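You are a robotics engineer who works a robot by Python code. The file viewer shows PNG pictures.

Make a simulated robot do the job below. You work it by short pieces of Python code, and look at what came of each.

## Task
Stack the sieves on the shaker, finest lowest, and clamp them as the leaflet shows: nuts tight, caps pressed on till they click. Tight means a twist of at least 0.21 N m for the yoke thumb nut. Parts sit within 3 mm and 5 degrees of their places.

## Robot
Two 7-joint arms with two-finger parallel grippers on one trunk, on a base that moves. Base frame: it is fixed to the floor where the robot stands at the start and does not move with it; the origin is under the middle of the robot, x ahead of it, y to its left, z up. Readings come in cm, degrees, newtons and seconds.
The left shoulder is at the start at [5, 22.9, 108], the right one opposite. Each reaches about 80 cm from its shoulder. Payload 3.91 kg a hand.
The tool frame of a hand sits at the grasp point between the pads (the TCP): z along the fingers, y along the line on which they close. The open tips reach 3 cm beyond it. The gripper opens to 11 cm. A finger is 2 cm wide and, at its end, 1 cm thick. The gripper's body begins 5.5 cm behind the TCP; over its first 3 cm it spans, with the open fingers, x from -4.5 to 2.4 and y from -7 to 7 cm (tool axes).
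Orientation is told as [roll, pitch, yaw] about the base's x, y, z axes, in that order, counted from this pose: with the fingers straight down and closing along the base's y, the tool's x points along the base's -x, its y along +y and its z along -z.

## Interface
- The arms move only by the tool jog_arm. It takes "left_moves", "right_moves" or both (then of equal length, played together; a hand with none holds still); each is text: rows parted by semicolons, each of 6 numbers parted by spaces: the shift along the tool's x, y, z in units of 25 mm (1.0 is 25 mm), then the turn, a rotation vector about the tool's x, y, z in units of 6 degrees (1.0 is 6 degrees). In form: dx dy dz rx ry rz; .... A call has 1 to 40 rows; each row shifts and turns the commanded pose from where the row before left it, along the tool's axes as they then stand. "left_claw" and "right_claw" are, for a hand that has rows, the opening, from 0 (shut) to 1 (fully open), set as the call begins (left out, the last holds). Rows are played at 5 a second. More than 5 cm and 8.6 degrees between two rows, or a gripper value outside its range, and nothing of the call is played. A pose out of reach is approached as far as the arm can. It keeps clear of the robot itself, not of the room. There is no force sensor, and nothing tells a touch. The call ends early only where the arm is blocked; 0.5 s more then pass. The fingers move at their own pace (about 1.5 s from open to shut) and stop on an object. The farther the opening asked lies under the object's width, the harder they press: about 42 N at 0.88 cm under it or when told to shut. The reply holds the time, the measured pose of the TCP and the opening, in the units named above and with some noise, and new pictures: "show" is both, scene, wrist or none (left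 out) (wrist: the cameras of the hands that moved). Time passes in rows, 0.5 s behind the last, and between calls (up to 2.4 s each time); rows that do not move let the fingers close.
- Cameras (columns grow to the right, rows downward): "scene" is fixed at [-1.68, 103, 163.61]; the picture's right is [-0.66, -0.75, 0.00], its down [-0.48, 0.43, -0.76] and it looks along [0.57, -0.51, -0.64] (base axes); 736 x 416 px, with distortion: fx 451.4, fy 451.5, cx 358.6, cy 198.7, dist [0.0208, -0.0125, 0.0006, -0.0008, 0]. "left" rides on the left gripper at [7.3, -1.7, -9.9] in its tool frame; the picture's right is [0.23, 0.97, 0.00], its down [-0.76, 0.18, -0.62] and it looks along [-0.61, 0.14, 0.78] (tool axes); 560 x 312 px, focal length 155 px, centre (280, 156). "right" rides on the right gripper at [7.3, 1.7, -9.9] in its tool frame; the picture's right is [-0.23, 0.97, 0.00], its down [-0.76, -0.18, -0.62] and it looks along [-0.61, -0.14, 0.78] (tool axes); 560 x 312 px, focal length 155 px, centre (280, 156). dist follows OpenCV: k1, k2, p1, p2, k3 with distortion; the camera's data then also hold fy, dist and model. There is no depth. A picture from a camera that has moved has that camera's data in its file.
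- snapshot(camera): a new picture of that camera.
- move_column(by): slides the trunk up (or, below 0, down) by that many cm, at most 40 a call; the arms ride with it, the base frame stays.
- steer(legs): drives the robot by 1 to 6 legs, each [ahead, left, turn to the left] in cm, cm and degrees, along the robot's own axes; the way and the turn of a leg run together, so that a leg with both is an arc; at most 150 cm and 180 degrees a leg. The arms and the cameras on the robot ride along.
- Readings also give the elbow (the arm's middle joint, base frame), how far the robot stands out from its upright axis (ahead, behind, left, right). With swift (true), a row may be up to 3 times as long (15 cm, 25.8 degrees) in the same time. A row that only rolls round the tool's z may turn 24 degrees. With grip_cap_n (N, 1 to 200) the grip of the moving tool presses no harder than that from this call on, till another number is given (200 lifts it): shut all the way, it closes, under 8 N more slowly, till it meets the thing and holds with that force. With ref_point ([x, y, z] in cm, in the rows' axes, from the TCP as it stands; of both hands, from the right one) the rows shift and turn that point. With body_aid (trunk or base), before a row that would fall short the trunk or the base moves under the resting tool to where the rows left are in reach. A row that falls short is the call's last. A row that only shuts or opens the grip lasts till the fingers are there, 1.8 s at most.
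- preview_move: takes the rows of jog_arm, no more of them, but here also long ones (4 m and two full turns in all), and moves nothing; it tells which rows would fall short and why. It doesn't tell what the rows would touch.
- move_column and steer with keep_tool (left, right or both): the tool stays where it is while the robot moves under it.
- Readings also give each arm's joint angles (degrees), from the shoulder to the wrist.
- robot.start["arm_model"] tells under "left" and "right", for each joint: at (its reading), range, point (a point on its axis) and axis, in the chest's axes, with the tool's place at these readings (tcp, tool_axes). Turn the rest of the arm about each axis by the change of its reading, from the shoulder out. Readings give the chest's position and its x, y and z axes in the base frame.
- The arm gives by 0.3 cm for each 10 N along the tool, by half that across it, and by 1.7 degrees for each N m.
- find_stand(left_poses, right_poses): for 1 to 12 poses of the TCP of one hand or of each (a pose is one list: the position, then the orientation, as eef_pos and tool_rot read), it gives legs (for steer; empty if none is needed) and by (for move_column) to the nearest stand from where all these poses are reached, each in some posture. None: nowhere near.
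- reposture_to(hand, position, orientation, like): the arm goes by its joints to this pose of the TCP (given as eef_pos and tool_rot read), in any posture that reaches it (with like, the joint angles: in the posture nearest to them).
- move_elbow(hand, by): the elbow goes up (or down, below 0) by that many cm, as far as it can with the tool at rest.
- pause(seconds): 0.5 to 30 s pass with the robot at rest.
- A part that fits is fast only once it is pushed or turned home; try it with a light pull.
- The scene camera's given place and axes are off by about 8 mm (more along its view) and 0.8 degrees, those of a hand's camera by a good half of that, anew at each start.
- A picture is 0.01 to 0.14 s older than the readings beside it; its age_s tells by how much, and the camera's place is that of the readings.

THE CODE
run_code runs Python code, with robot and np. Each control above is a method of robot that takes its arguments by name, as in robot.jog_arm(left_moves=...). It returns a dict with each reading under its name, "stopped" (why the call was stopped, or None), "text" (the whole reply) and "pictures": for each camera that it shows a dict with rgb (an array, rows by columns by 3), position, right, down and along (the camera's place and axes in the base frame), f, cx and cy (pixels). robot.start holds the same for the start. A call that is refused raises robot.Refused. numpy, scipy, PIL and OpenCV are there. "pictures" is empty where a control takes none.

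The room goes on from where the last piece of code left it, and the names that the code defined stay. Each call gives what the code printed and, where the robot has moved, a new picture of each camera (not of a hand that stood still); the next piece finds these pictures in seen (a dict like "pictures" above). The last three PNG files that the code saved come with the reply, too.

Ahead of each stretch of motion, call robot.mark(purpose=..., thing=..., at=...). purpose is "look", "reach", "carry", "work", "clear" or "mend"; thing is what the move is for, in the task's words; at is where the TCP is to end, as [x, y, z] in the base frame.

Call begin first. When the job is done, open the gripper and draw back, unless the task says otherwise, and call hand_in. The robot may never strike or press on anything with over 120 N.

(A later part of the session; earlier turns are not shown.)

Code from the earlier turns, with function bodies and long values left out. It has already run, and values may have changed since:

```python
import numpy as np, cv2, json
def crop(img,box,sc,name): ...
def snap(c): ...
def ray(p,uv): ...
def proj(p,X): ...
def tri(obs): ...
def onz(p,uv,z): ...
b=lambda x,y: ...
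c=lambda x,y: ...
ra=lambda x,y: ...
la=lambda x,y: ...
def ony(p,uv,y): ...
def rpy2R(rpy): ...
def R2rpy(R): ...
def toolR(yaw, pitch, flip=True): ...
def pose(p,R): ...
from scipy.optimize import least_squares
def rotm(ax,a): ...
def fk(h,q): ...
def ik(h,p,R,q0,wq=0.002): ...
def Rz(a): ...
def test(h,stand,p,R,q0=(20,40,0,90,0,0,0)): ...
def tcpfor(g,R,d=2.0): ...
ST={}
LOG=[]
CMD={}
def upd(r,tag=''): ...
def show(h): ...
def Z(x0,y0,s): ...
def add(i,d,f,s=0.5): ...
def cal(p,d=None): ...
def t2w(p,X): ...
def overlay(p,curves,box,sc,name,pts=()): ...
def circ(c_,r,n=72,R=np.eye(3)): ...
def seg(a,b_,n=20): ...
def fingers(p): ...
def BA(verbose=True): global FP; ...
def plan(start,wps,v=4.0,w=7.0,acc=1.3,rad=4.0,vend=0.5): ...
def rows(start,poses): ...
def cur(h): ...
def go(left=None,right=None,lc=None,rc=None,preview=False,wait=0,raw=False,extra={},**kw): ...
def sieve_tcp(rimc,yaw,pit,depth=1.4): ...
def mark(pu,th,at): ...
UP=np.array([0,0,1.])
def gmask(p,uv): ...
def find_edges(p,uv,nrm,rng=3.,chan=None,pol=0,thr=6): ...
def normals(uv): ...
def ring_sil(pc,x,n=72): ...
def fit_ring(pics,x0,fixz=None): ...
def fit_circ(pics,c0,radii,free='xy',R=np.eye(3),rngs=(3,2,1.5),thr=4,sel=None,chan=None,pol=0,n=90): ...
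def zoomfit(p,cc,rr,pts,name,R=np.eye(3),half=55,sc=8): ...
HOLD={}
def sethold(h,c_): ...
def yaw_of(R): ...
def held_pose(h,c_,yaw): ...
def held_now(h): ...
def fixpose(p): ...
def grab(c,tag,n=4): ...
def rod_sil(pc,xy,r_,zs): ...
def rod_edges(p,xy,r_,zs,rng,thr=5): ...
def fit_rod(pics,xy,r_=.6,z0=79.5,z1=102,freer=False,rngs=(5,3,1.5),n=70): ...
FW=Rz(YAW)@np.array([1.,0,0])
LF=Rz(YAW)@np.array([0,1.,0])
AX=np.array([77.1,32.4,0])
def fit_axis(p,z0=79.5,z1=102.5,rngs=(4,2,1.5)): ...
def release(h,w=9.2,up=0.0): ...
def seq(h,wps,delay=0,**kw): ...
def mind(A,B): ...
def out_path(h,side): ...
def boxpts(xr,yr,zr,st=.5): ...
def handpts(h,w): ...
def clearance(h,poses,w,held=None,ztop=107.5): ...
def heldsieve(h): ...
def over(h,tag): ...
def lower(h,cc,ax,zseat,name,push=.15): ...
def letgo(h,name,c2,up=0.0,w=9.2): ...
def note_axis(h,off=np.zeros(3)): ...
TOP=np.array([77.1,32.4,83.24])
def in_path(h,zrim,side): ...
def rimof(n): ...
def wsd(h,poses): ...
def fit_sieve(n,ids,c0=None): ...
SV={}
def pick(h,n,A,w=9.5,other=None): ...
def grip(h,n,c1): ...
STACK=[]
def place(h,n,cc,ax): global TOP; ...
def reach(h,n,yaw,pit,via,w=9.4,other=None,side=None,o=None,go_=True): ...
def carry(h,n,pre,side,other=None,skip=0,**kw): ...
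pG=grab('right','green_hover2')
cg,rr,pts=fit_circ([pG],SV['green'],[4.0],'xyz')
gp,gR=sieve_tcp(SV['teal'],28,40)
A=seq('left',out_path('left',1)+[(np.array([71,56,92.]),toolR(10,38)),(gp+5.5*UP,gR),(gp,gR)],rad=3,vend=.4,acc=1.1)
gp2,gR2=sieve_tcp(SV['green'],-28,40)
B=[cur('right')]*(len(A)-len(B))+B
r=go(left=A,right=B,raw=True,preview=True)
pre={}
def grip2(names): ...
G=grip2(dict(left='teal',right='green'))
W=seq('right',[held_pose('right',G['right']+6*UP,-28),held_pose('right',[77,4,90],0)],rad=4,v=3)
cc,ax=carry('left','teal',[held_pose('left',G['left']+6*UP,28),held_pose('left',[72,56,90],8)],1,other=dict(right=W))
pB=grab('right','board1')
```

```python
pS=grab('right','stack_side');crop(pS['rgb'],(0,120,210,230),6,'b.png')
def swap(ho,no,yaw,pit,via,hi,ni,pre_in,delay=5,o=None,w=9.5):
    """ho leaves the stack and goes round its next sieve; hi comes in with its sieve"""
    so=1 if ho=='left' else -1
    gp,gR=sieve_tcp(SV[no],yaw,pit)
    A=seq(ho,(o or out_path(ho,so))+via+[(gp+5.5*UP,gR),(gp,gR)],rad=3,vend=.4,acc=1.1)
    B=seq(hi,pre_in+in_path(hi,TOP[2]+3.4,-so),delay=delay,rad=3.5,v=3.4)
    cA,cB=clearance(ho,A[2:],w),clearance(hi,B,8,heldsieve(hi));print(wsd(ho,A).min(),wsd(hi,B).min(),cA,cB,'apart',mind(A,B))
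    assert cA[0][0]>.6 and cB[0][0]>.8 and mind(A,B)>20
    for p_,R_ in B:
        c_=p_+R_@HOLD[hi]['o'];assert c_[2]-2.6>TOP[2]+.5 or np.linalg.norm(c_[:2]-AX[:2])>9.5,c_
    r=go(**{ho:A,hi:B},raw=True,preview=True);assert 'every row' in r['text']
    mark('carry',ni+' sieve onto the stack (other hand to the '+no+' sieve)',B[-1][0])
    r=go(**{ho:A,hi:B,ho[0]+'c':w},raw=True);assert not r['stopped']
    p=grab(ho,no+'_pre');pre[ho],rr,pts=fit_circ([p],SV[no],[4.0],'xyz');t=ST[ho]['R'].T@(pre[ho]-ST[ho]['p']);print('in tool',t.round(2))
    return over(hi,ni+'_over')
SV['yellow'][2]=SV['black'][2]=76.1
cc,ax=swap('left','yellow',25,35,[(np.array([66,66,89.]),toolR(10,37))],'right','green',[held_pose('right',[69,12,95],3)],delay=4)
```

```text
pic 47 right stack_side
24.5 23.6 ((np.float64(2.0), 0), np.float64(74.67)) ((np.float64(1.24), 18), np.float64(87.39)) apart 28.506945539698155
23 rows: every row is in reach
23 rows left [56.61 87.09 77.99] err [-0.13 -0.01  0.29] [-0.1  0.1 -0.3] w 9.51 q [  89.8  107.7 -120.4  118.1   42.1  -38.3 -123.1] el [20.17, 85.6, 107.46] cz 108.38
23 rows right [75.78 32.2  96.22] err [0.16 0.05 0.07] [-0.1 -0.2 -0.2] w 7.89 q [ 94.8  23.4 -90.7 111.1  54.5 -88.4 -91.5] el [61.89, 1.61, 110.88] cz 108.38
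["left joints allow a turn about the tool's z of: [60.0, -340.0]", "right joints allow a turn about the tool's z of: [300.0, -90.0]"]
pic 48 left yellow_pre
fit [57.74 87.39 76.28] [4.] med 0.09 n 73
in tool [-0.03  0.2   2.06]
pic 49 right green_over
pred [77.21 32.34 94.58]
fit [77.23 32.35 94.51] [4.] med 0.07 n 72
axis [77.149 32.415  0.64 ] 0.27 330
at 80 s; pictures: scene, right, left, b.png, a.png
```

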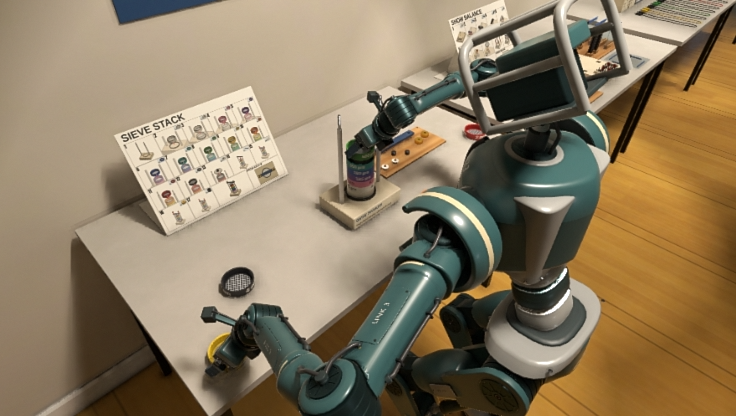

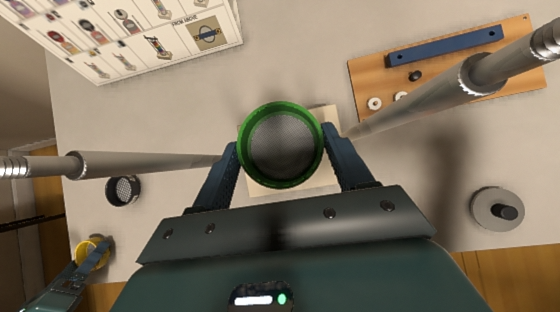

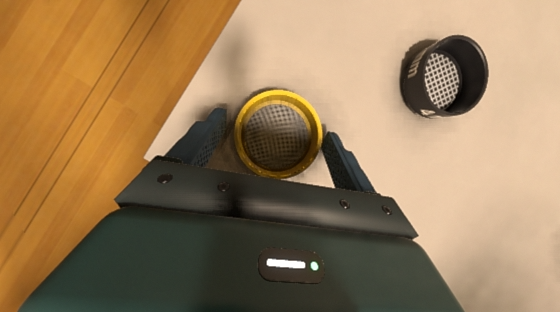

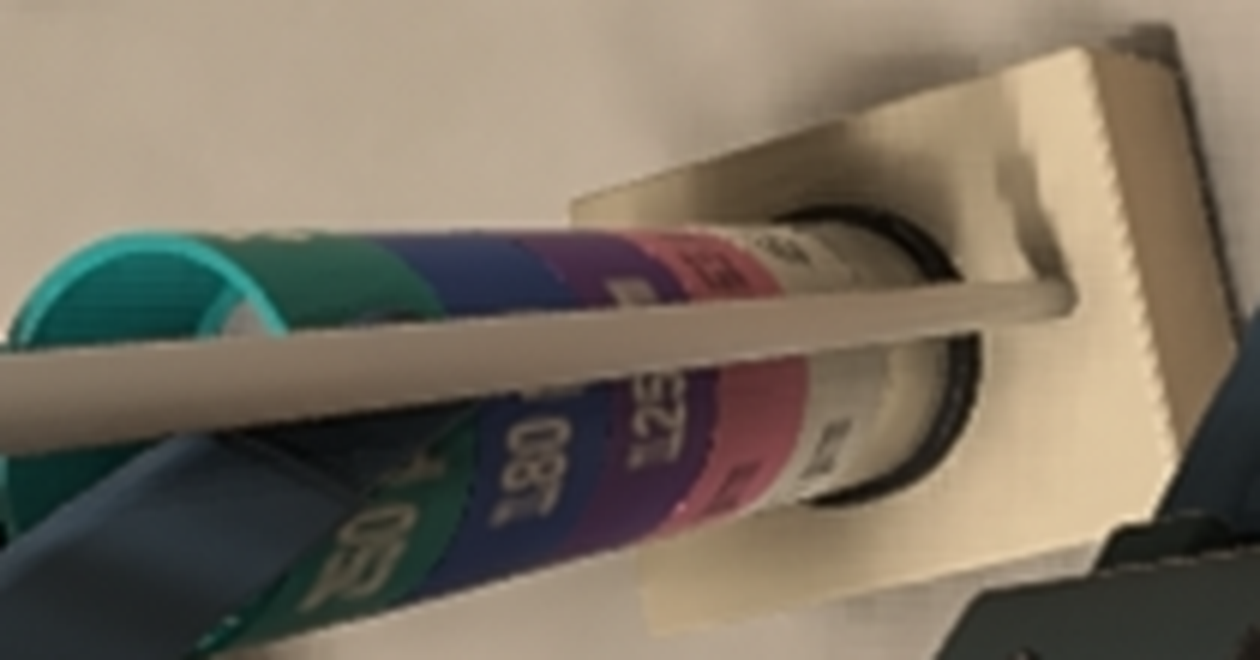

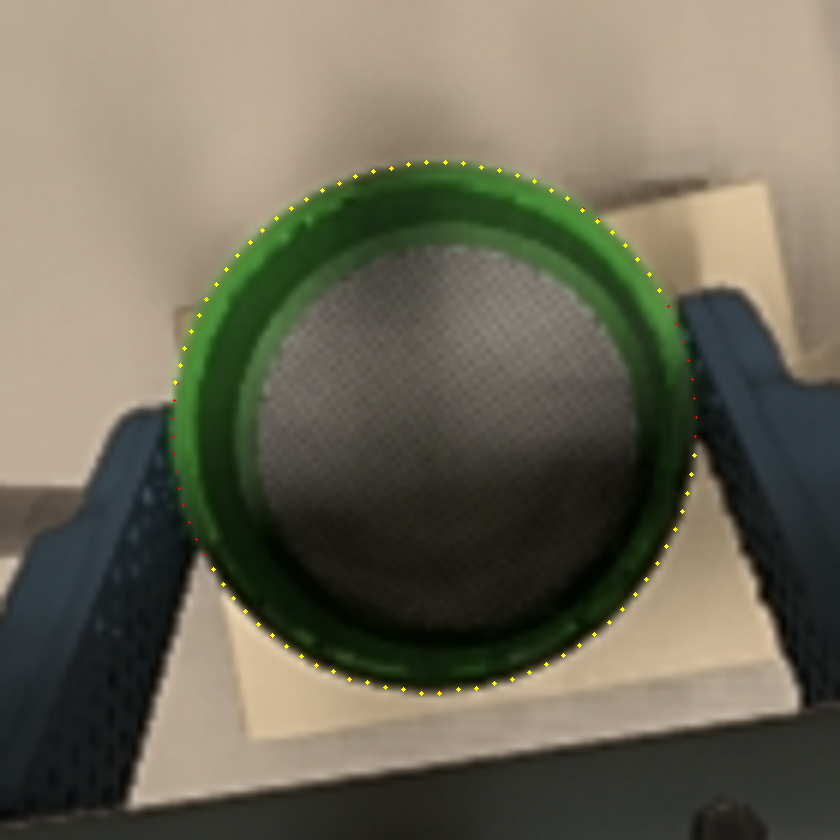

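```python
def lower(h,cc,ax,zseat,name,push=.15,close=None):
    d=ax-cc;d[2]=0;p0,R_=CMD[h];dz=cc[2]-zseat+push
    mark('carry',name,p0+d-dz*UP)
    A=seq(h,[(p0+d-.45*UP,R_),(p0+d-dz*UP,R_)],v=.8,acc=.6,vend=.2,rad=.3);kw={h:A}
    if close: kw.update({close:[cur(close)]*7,close[0]+'c':0})
    go(**kw,raw=True)
    p=grab(h,name+'_down');c2,rr,pts=fit_circ([p],held_now(h)[0],[4.0],'xyz');a2=fit_axis(p,z0=c2[2]-2);print('off',(c2-a2)[:2].round(2),'z',c2[2].round(2),'want',round(zseat,2))
    return c2
def place(h,n,cc,ax,close=None):
    global TOP
    assert np.linalg.norm((cc-ax)[:2])<.4
    zs=TOP[2]+1.99
    c2=lower(h,cc,ax,zs,n+' sieve onto the stack',close=close)
    assert abs(c2[2]-zs)<.28
    note_axis(h)
    c3,a3=letgo(h,n+' sieve',c2,w=9.4)
    assert abs(c3[2]-zs)<.28 and np.linalg.norm((c3-a3)[:2])<.25
    TOP=np.r_[AX[:2],.7*zs+.3*c3[2]];STACK.append((n,(c3-a3).round(2)));print('TOP',TOP)
def held_fit(h,n):
    p=grab(h,n+'_grip');c2,rr,pts=fit_circ([p],pre[h],[4.0],'xyz');sethold(h,c2);print('hold',HOLD[h]['o'].round(2),ST[h]['w']);zoomfit(p,c2,rr,pts,'g.png',half=70,sc=4)
    assert 7.6<ST[h]['w']<8.1
    return c2
place('right','green',cc,ax,close='left');cy=held_fit('left','yellow')
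```

```text
7 rows left [56.63 87.05 77.97] err [-0.11 -0.05  0.27] [-0.1  0.1 -0.1] w 7.9 q [  89.8  107.5 -120.5  118.2   41.7  -38.6 -122.4] el [20.71, 85.58, 107.39] cz 108.39
7 rows right [75.64 32.31 94.77] err [0.1  0.09 0.19] [-0.2 -0.1 -0.1] w 7.89 q [ 93.4  23.2 -91.9 111.3  52.6 -87.7 -90.5] el [62.02, 1.31, 109.95] cz 108.39
["left joints allow a turn about the tool's z of: [60.0, -340.0]", "right joints allow a turn about the tool's z of: [330.0, -100.0]"]
pic 50 right green sieve onto the stack_down
fit [77.1  32.44 93.06] [4.] med 0.06 n 72
axis [77.123 32.4    0.641] 0.24 335
off [-0.02  0.04] z 93.06 want 93.09
AXC right [76.97 32.37  0.  ]
1 rows right [75.7  32.23 94.56] err [ 0.16  0.01 -0.02] [-0.   0.2 -0. ] w 9.43 q [ 93.2  23.2 -91.9 111.2  52.7 -87.5 -90.5] el [62.11, 1.66, 110.21] cz 108.38
["right joints allow a turn about the tool's z of: [330.0, -100.0]"]
pic 51 right green sieve_free
fit [77.15 32.39 93.02] [4.] med 0.06 n 87
axis [77.179 32.344  0.639] 0.24 314
rest off [-0.02  0.05] z 93.02 moved [ 0.05 -0.05 -0.03]
TOP [77.1        32.4        93.07317509]
pic 52 left yellow_grip
fit [57.68 87.53 76.26] [4.] med 0.08 n 58
hold [-0.03 -0.    2.06] 7.9
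at 82 s; pictures: scene, right, left, g.png
```

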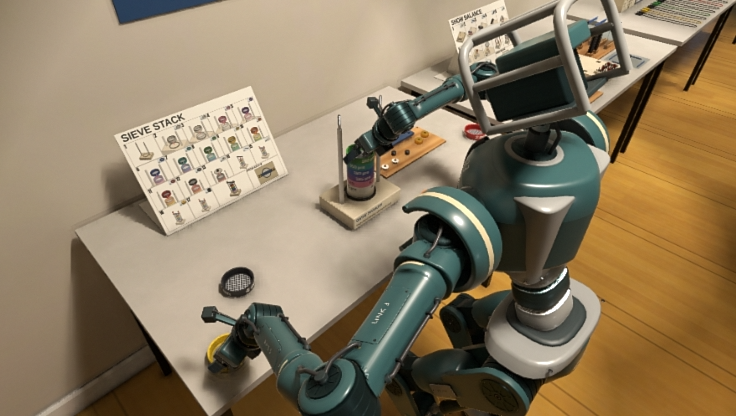

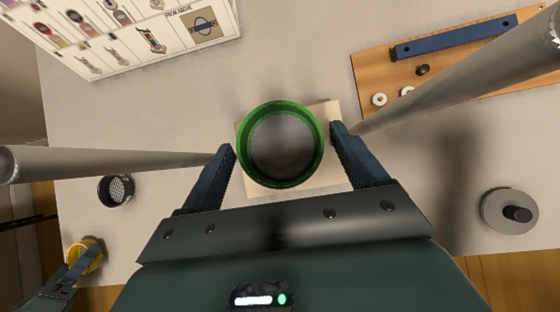

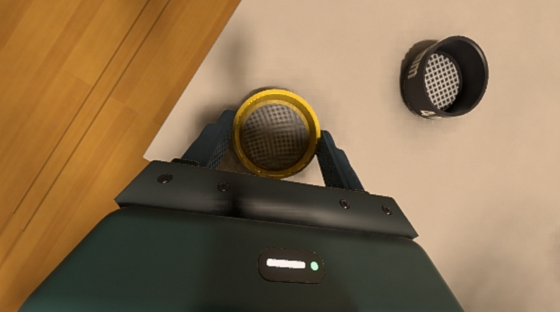

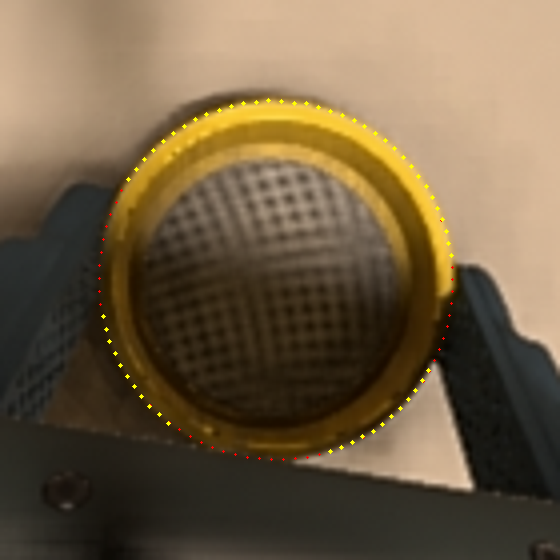

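```python
SV['orange'][2]=76.1
p0,R_=CMD['right'];o=[(p0+2.6*UP-.6*FW,R_),(p0+3.0*UP-9*FW,R_)]
cc,ax=swap('right','orange',-28,33,[(np.array([64.5,21,90.]),toolR(-18,35))],'left','yellow',[held_pose('left',cy+5*UP,25),held_pose('left',[68,66,88],10)],delay=0,o=o)
```

```text
24.9 26.3 ((np.float64(2.09), 0), np.float64(74.67)) ((np.float64(1.27), 24), np.float64(74.28)) apart 28.03565708829489
25 rows: every row is in reach
25 rows left [76.01 32.36 98.15] err [ 0.01 -0.06 -0.03] [-0.1 -0.   0. ] w 7.9 q [102.5  10.3 -93.2  97.3  67.1 -85.8 -91.5] el [59.8, 61.4, 114.71] cz 108.22
25 rows right [61.96 16.02 77.81] err [0.03 0.19 0.08] [-0.1  0.  -0.4] w 9.52 q [  78.3   41.8 -113.5  134.7   36.1  -97.1  -48. ] el [57.37, -7.51, 102.55] cz 108.22
["left joints allow a turn about the tool's z of: [80.0, -290.0]", "right joints allow a turn about the tool's z of: [310.0, -150.0]"]
pic 53 right orange_pre
fit [62.88 15.47 76.07] [4.] med 0.15 n 84
in tool [-0.05  0.04  2.04]
pic 54 left yellow_over
pred [77.17 32.42 96.44]
fit [77.19 32.44 96.43] [4.] med 0.07 n 58
axis [77.13  32.231  0.622] 0.15 323
at 87 s; pictures: scene, right, left, a.png
```

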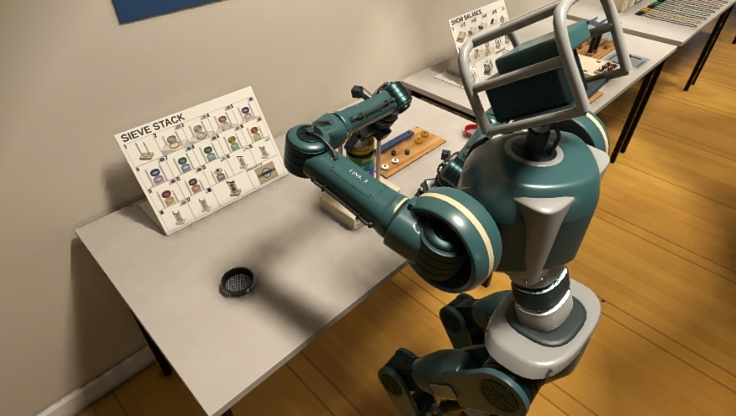

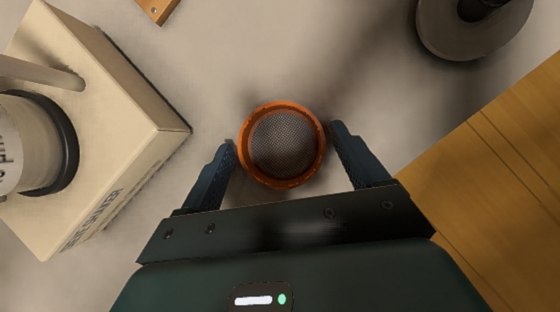

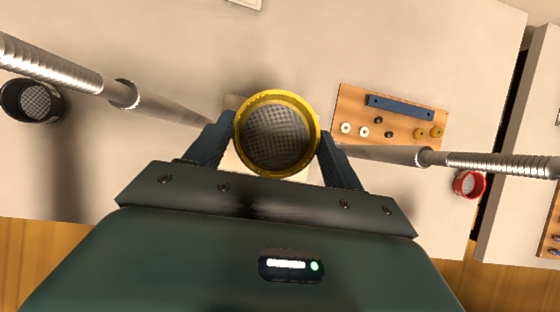

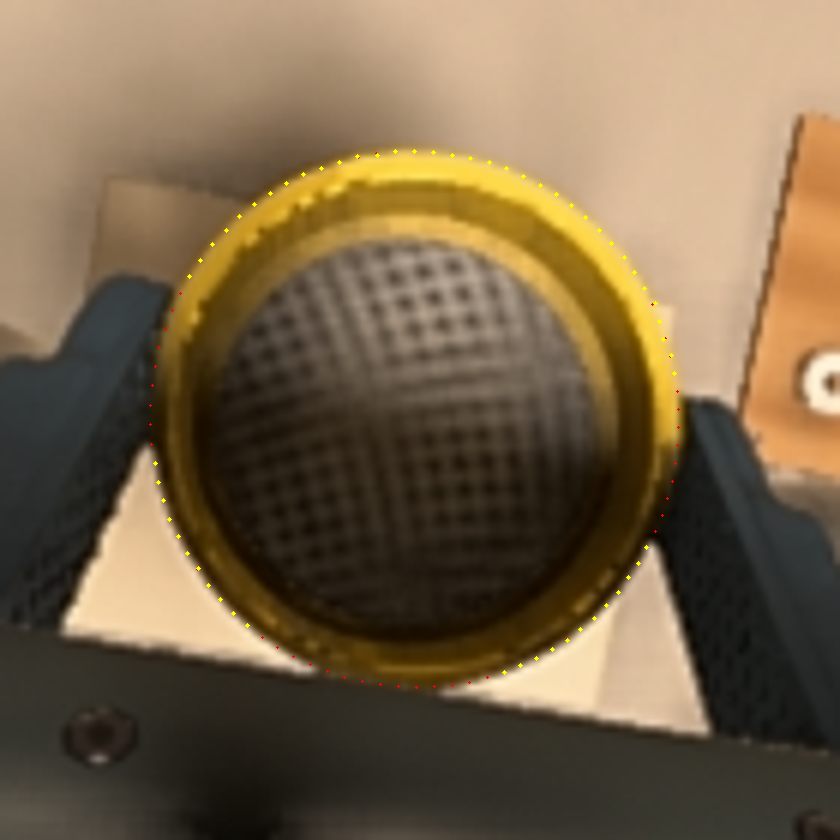

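```python
crop(LOG[54]['rgb'],(0,20,170,130),8,'a.png');crop(LOG[54]['rgb'],(390,120,560,200),8,'b.png');crop(LOG[49]['rgb'],(430,10,560,120),9,'c.png')
```

```text
at 87 s; pictures: a.png, b.png, c.png
```

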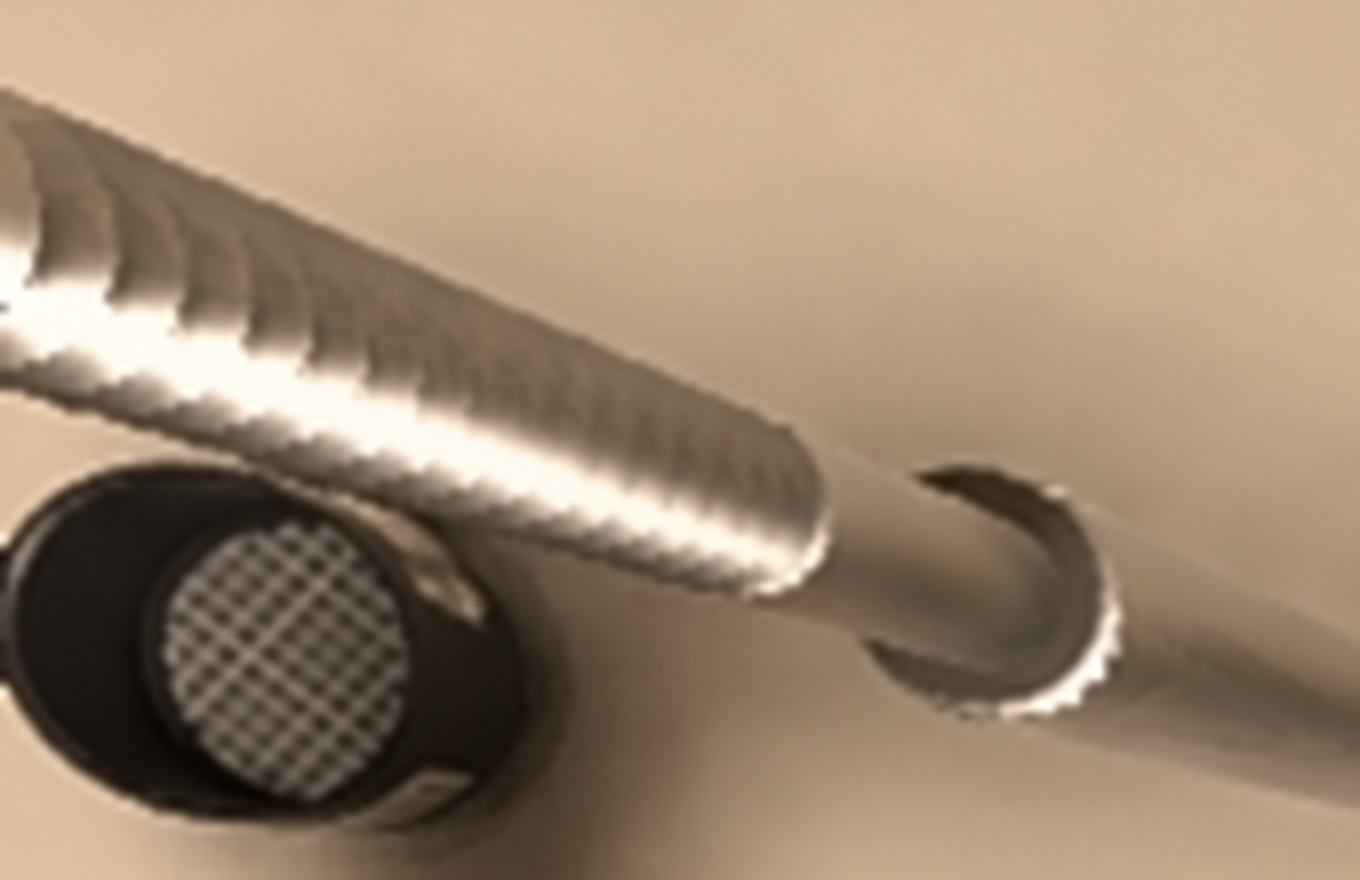

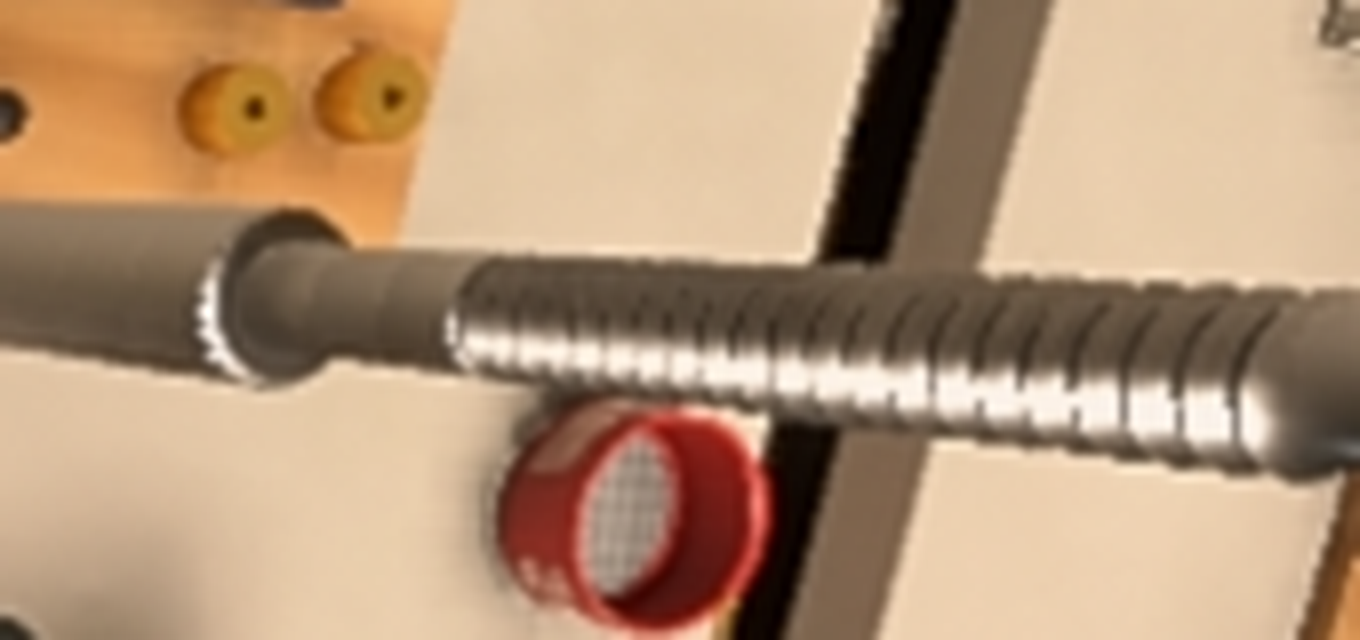

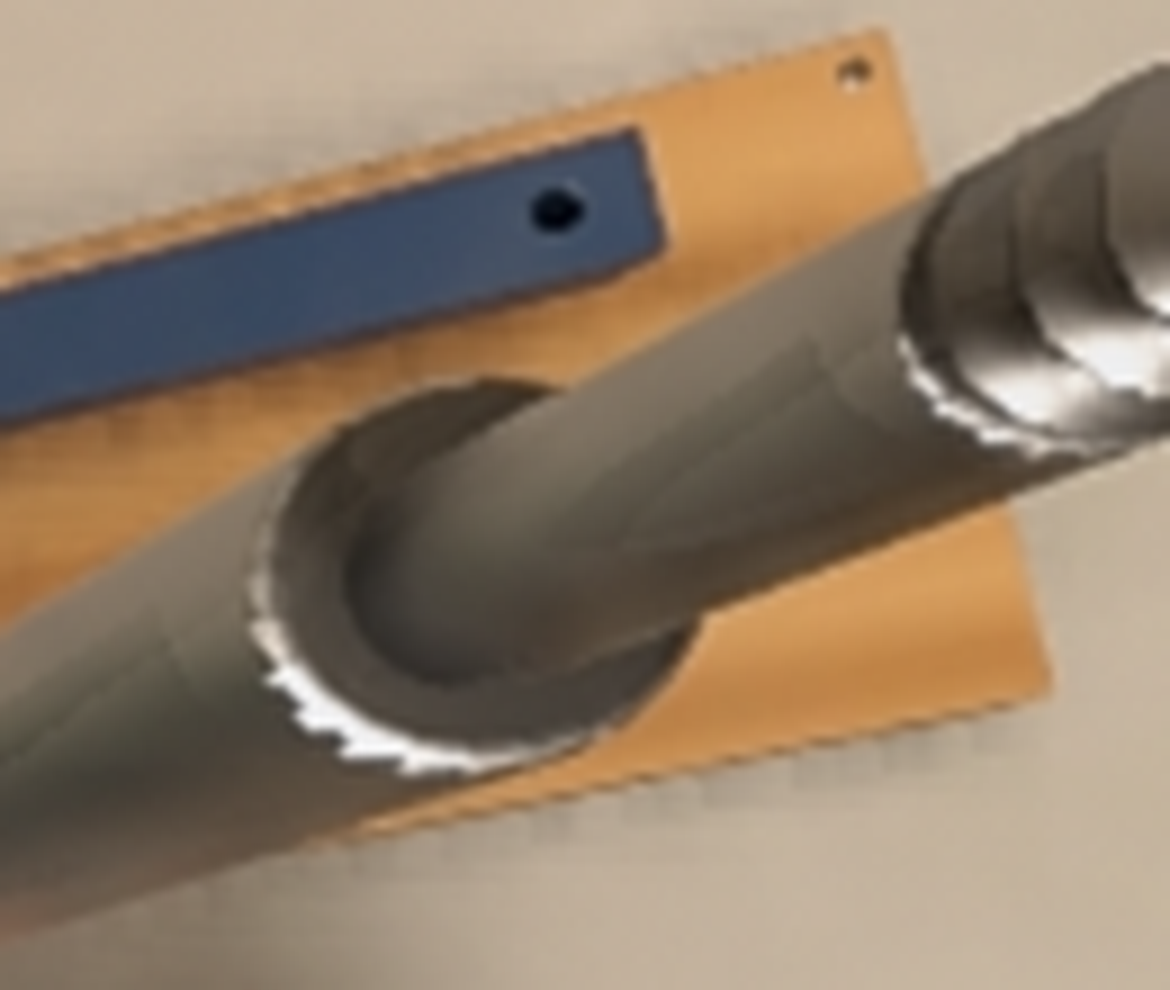

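```python
def two_pts(p,uvL,uvR):
    pc=cal(p);f=lambda y:np.r_[proj(pc,y+7.5*LF)[0]-uvL,proj(pc,y-7.5*LF)[0]-uvR]
    r=least_squares(f,[77.1,32.4,103]);print('mid',r.x.round(2),r.fun.round(1));return r.x
m=two_pts(LOG[54],Z(0,20,8)(975,588),Z(390,120,8)(287,296))
def fit_shoulders(p,m0):
    out=[]
    for s in(1,-1):
        c0=m0+s*7.5*LF;v=cal(p)['position']-c0;v[2]=0;v/=np.linalg.norm(v)
        c1,rr,pts=fit_circ([p],c0,[.6],'xy',rngs=(2.5,1.5,1.2),sel=lambda e,k:e@v>-.35,n=40,pol=1);out.append((c1,pts))
    m=two_pts(p,*[proj(cal(p),c[0])[0] for c in out]);return m,out
m,out=fit_shoulders(LOG[54],m);zoomfit(LOG[54],out[0][0],[.6],out[0][1],'a.png',half=25,sc=14);zoomfit(LOG[54],out[1][0],[.6],out[1][1],'b.png',half=25,sc=14)
m2,out=fit_shoulders(LOG[49],m+[0,.05,0]);zoomfit(LOG[49],out[0][0],[.6],out[0][1],'c.png',half=25,sc=14);
```

```text
mid [ 77.15  32.3  103.04] [-0.   0.2  0.1 -0.3]
fit [ 76.75  39.8  103.04] [0.6] med 0.17 n 27
fit [ 77.58  24.77 103.04] [0.6] med 0.17 n 26
mid [ 77.16  32.29 103.07] [-0.   0.2  0.  -0.2]
fit [ 76.78  40.06 103.07] [0.6] med 0.25 n 13
fit [ 77.63  24.83 103.07] [0.6] med 0.26 n 26
mid [ 77.18  32.41 103.16] [ 0.   0.1 -0.  -0.1]
at 87 s; pictures: a.png, b.png, c.png
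```

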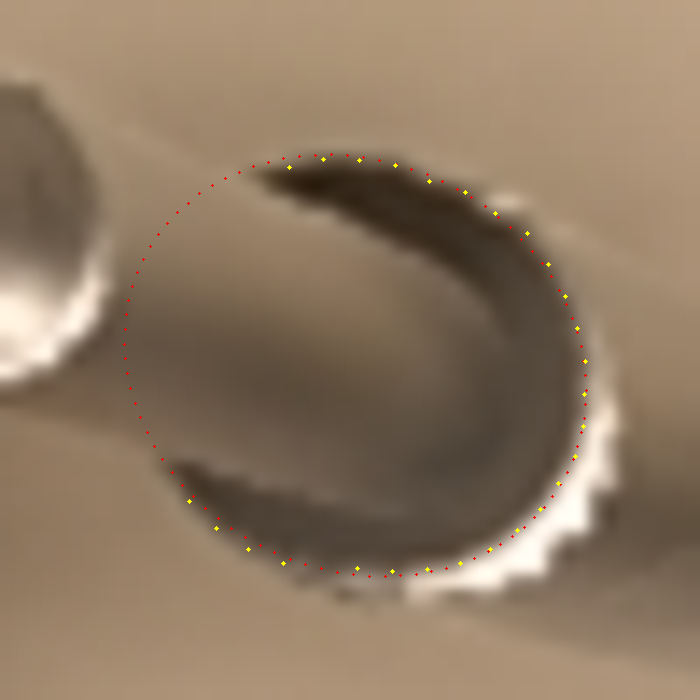

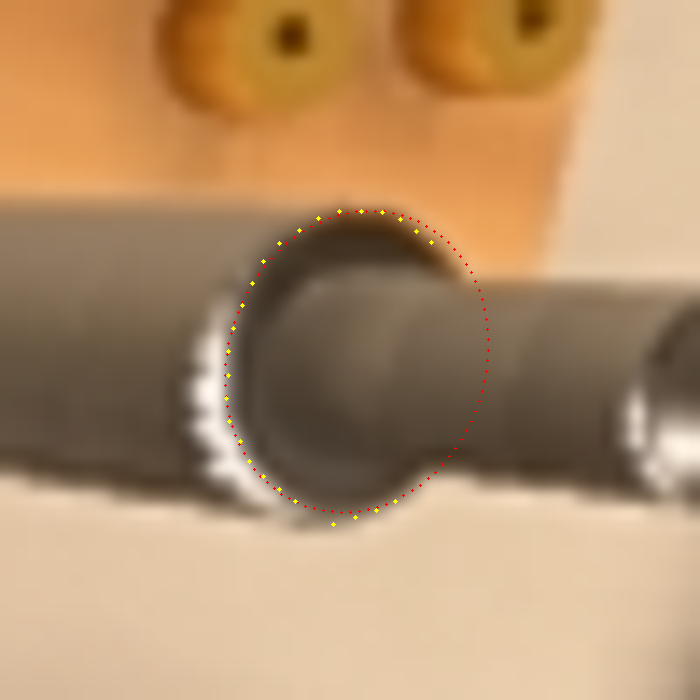

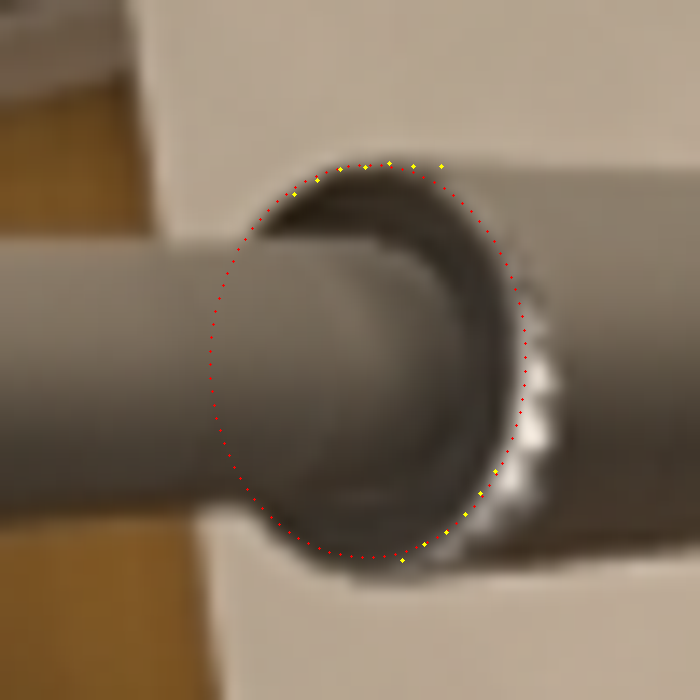

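```python
_fit_axis=fit_axis
def fit_axis(p,z0=79.5):
    a=_fit_axis(p,z0=min(z0,92));m0=np.array([a[0],(a[1]+32.35)/2,103.1])
    uv=proj(cal(p),[m0+7.5*LF,m0-7.5*LF])
    if (uv[:,0]>20).all() and (uv[:,0]<540).all() and gmask(p,uv).all():
        m,_=fit_shoulders(p,m0);m,_=fit_shoulders(p,m)
        if np.linalg.norm(m-m0)<.35: a=np.array([(a[0]+m[0])/2,m[1],0])
    return a
ax=fit_axis(LOG[54])
place('left','yellow',cc,ax,close='right');co=held_fit('right','orange')
```

```text
axis [77.13  32.236  0.623] 0.13 128
fit [ 76.74  39.76 103.1 ] [0.6] med 0.19 n 27
fit [ 77.57  24.83 103.1 ] [0.6] med 0.16 n 26
mid [ 77.16  32.29 103.07] [-0.   0.1  0.  -0.2]
fit [ 76.74  39.78 103.07] [0.6] med 0.2 n 27
fit [ 77.57  24.8  103.07] [0.6] med 0.16 n 26
mid [ 77.16  32.29 103.07] [-0.   0.2  0.  -0.2]
7 rows left [76.03 32.21 96.88] err [ 0.07 -0.06  0.21] [-0.1 -0.   0. ] w 7.9 q [101.1   9.9 -94.4  97.5  65.6 -85.  -90.3] el [59.86, 61.13, 114.18] cz 108.22
7 rows right [61.97 16.03 77.81] err [0.04 0.2  0.08] [-0.   0.  -0.2] w 7.79 q [  78.3   41.7 -113.5  134.7   36.1  -97.1  -48. ] el [57.37, -7.51, 102.55] cz 108.22
["left joints allow a turn about the tool's z of: [80.0, -290.0]", "right joints allow a turn about the tool's z of: [310.0, -150.0]"]
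pic 55 left yellow sieve onto the stack_down
fit [77.19 32.27 95.11] [4.] med 0.08 n 58
axis [77.192 32.324  0.621] 0.15 306
fit [ 76.81  39.95 103.1 ] [0.6] med 0.15 n 28
fit [ 77.67  24.66 103.1 ] [0.6] med 0.15 n 26
mid [ 77.22  32.33 103.22] [-0.   0.1  0.  -0.1]
fit [ 76.8   39.84 103.22] [0.6] med 0.14 n 28
fit [ 77.64  24.83 103.22] [0.6] med 0.14 n 26
mid [ 77.22  32.34 103.23] [-0.   0.1  0.  -0.1]
off [-0.02 -0.06] z 95.11 want 95.06
AXC left [77.12 32.33  0.  ]
1 rows left [76.03 32.21 96.88] err [ 0.07 -0.06  0.21] [-0.1 -0.   0. ] w 9.43 q [101.1   9.9 -94.3  97.5  65.6 -85.  -90.3] el [60.1, 61.07, 114.23] cz 108.22
["left joints allow a turn about the tool's z of: [80.0, -290.0]"]
pic 56 left yellow sieve_free
fit [77.19 32.27 95.1 ] [4.] med 0.06 n 75
axis [77.189 32.333  0.623] 0.1 258
fit [ 76.79  39.84 103.1 ] [0.6] med 0.41 n 11
fit [ 77.67  24.67 103.1 ] [0.6] med 0.13 n 25
mid [ 77.21  32.27 103.18] [ 0.  -0.2 -0.1  0.3]
fit [ 76.8   39.87 103.18] [0.6] med 0.12 n 28
fit [ 77.65  24.78 103.18] [0.6] med 0.14 n 26
mid [ 77.22  32.34 103.22] [-0.   0.1  0.  -0.1]
rest off [-0.02 -0.06] z 95.1 moved [-0.   -0.   -0.01]
TOP [77.1        32.4        95.07498978]
pic 57 right orange_grip
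fit [62.96 15.58 76.05] [4.] med 0.11 n 61
hold [-0.05 -0.07  2.06] 7.8
at 90 s; pictures: scene, right, left, g.png
```

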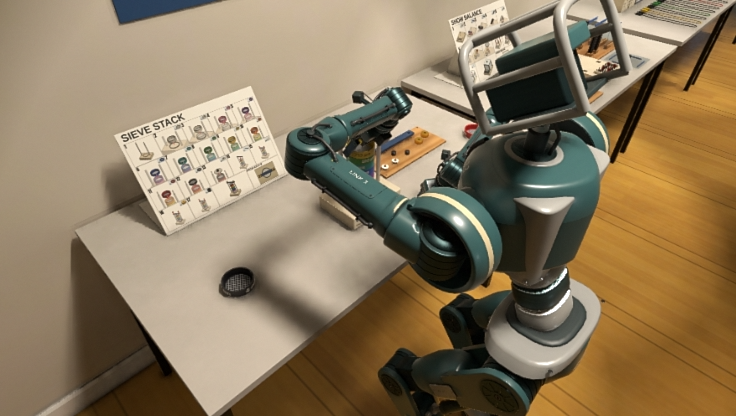

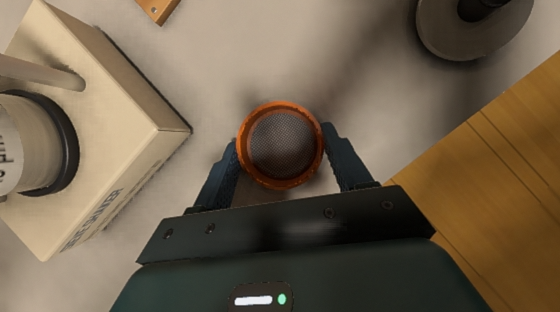

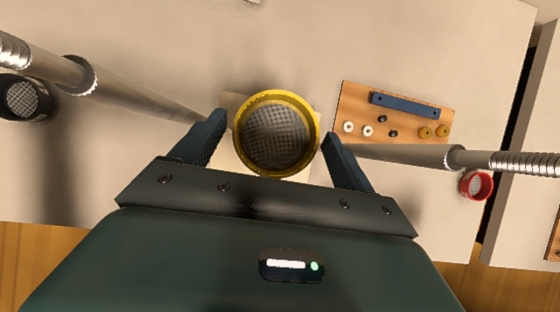

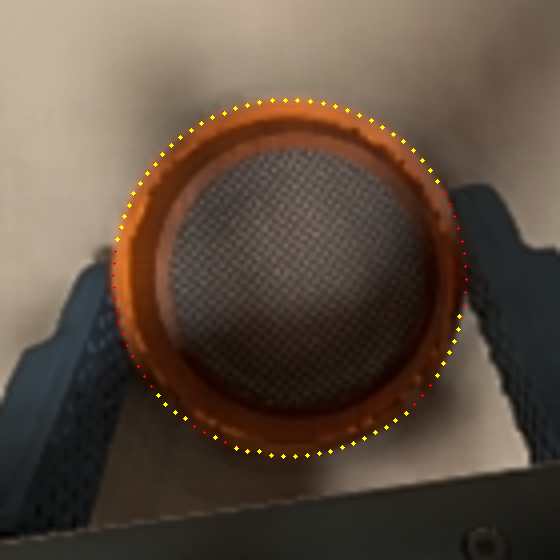

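```python
def swap(ho,no,yaw,pit,via,hi,ni,pre_in,delay=5,o=None,w=9.5,skip=0):
    so=1 if ho=='left' else -1
    gp,gR=sieve_tcp(SV[no],yaw,pit)
    A=seq(ho,(o or out_path(ho,so))+via+[(gp+5.5*UP,gR),(gp,gR)],rad=3,vend=.4,acc=1.1)
    B=seq(hi,pre_in+in_path(hi,TOP[2]+3.4,-so)[skip:],delay=delay,rad=3.5,v=3.4)
    cA,cB=clearance(ho,A[2:],w),clearance(hi,B,8,heldsieve(hi));print(wsd(ho,A).min(),wsd(hi,B).min(),cA,cB,'apart',mind(A,B))
    assert cA[0][0]>.6 and cB[0][0]>.8 and mind(A,B)>20
    for p_,R_ in B:
        c_=p_+R_@HOLD[hi]['o'];assert c_[2]-2.6>TOP[2]+.5 or np.linalg.norm(c_[:2]-AX[:2])>9.5,c_
    r=go(**{ho:A,hi:B},raw=True,preview=True);assert 'every row' in r['text']
    mark('carry',ni+' sieve onto the stack (other hand to the '+no+' sieve)',B[-1][0])
    r=go(**{ho:A,hi:B,ho[0]+'c':w},raw=True);assert not r['stopped']
    p=grab(ho,no+'_pre');pre[ho],rr,pts=fit_circ([p],SV[no],[4.0],'xyz');t=ST[ho]['R'].T@(pre[ho]-ST[ho]['p']);print('in tool',t.round(2))
    return over(hi,ni+'_over')
cc,ax=swap('left','black',10,37,[(np.array([70,60,92.]),toolR(7,36))],'right','orange',[held_pose('right',co+5*UP,-28),held_pose('right',[66,22,93],-12)],delay=3,skip=1)
```

```text
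27.8 24.7 ((np.float64(1.87), 0), np.float64(74.67)) ((np.float64(1.26), 17), np.float64(73.38)) apart 26.94733138232036
21 rows: every row is in reach
21 rows left [72.14 75.71 77.79] err [-0.14 -0.21  0.12] [0.2 0.1 0.1] w 9.52 q [  80.1   76.3 -107.9  108.1   41.5  -41.8 -115.6] el [37.24, 85.94, 106.01] cz 108.43
21 rows right [ 75.83  32.38 100.23] err [-0.06  0.14 -0.  ] [ 0.1  0.2 -0.2] w 7.8 q [101.   22.3 -87.8 104.8  68.9 -89.3 -97.4] el [61.42, 2.03, 114.08] cz 108.43
["left joints allow a turn about the tool's z of: [60.0, -300.0]", "right joints allow a turn about the tool's z of: [280.0, -80.0]"]
pic 58 left black_pre
fit [73.39 75.91 76.11] [4.] med 0.1 n 71
in tool [0.01 0.03 2.1 ]
pic 59 right orange_over
pred [76.9  32.51 98.47]
fit [76.93 32.53 98.45] [4.] med 0.09 n 70
axis [77.03  32.411  0.625] 0.1 245
fit [ 76.61  39.99 103.1 ] [0.6] med 0.16 n 28
fit [ 77.49  24.89 103.1 ] [0.6] med 0.19 n 24
mid [ 77.05  32.43 103.18] [-0.1 -0.3  0.   0.2]
fit [ 76.61  39.92 103.18] [0.6] med 0.17 n 28
fit [ 77.49  24.93 103.18] [0.6] med 0.19 n 23
mid [ 77.05  32.42 103.19] [-0.  -0.2  0.   0.2]
at 94 s; pictures: scene, right, left, a.png
```

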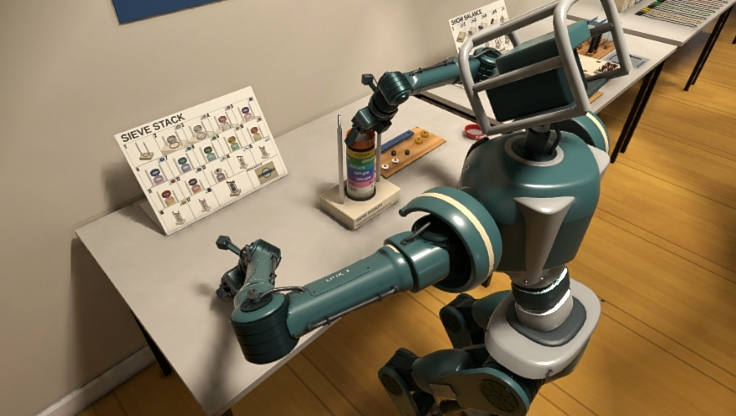

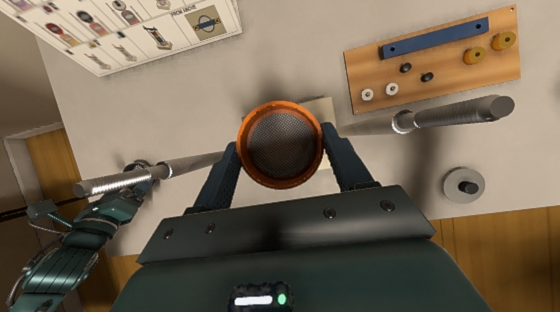

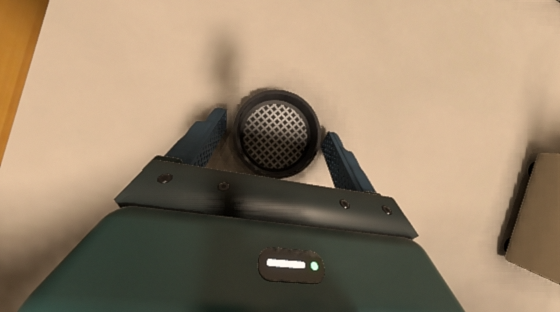

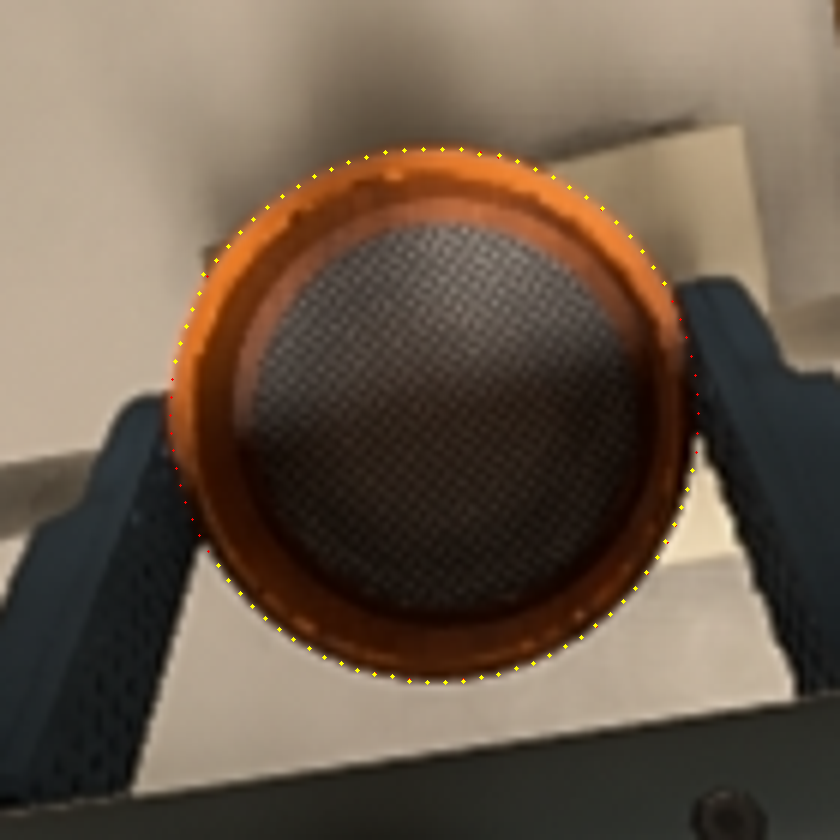

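```python
place('right','orange',cc,ax,close='left');cb=held_fit('left','black')
SV['red']=fit_sieve('red',[44,47]);SV['red'][2]=76.1
c2=reach('right','red',-25,35,[(np.array([70,2,94.]),toolR(-8,34))],w=9.5)
```

```text
7 rows left [72.14 75.71 77.79] err [-0.14 -0.21  0.12] [ 0.2  0.1 -0. ] w 7.85 q [  80.1   76.3 -107.9  108.    41.5  -41.8 -115.6] el [37.24, 85.94, 106.01] cz 108.43
7 rows right [76.   32.15 98.89] err [-0.    0.01  0.19] [-0.  -0.  -0.4] w 7.8 q [ 99.6  22.7 -88.9 105.5  67.1 -88.3 -96.8] el [61.86, 1.86, 113.34] cz 108.43
["left joints allow a turn about the tool's z of: [60.0, -300.0]", "right joints allow a turn about the tool's z of: [290.0, -80.0]"]
pic 60 right orange sieve onto the stack_down
fit [77.09 32.28 97.09] [4.] med 0.1 n 70
axis [77.034 32.435  0.627] 0.17 270
fit [ 76.64  39.98 103.1 ] [0.6] med 0.15 n 25
fit [ 77.47  24.8  103.1 ] [0.6] med 0.25 n 25
mid [ 77.06  32.36 103.2 ] [ 0.1  0.4 -0.1 -0.3]
fit [ 76.66  39.86 103.2 ] [0.6] med 0.17 n 23
fit [ 77.48  24.87 103.2 ] [0.6] med 0.23 n 23
mid [ 77.07  32.36 103.21] [ 0.1  0.3 -0.  -0.2]
off [ 0.04 -0.08] z 97.09 want 97.06
AXC right [77.08 32.27  0.  ]
1 rows right [75.98 32.17 98.88] err [-0.02  0.03  0.18] [-0.1 -0.  -0.4] w 9.41 q [ 99.6  22.7 -88.9 105.5  67.1 -88.3 -96.7] el [61.86, 1.86, 113.34] cz 108.43
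["right joints allow a turn about the tool's z of: [290.0, -80.0]"]
pic 61 right orange sieve_free
fit [77.08 32.29 97.07] [4.] med 0.1 n 88
axis [77.035 32.492  0.631] 0.16 199
fit [ 76.64  39.99 103.1 ] [0.6] med 0.17 n 28
fit [ 77.48  24.81 103.1 ] [0.6] med 0.24 n 27
mid [ 77.07  32.37 103.21] [ 0.   0.2 -0.  -0.1]
fit [ 76.66  39.87 103.21] [0.6] med 0.15 n 26
fit [ 77.49  24.87 103.21] [0.6] med 0.26 n 24
mid [ 77.07  32.37 103.22] [ 0.   0.2 -0.  -0.2]
rest off [ 0.03 -0.08] z 97.07 moved [-0.01  0.01 -0.02]
TOP [77.1        32.4        97.06504524]
pic 62 left black_grip
fit [73.38 75.96 76.12] [4.] med 0.08 n 57
hold [ 0.01 -0.03  2.08] 7.85
red [ 78.82 -25.78  76.05] [ 0.29 -0.18] 0.3 144
26.4 ((np.float64(1.89), 0), np.float64(74.67))
24 rows: every row is in reach
24 rows right [ 77.6  -25.33  77.72] err [-0.23 -0.01  0.02] [0.1 0.3 0.1] w 9.46 q [  72.1   80.6  -97.6   79.1   66.1  -35.7 -136.3] el [40.64, -19.91, 106.13] cz 108.54
["right joints allow a turn about the tool's z of: [310.0, -40.0]"]
pic 63 right red_pre
fit [ 78.85 -25.78  76.02] [4.] med 0.13 n 83
in tool [ 0.13 -0.12  2.15]
1 rows right [ 77.61 -25.33  77.73] err [-0.22 -0.01  0.03] [0.  0.2 0.1] w 7.83 q [  72.1   80.6  -97.5   79.1   66.1  -35.7 -136.3] el [40.64, -19.91, 106.13] cz 108.54
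["right joints allow a turn about the tool's z of: [310.0, -40.0]"]
pic 64 right red_grip
fit [ 78.85 -25.82  76.  ] [4.] med 0.09 n 68
hold [ 0.1  -0.08  2.18]
at 103 s; pictures: scene, right, left, g.png
```

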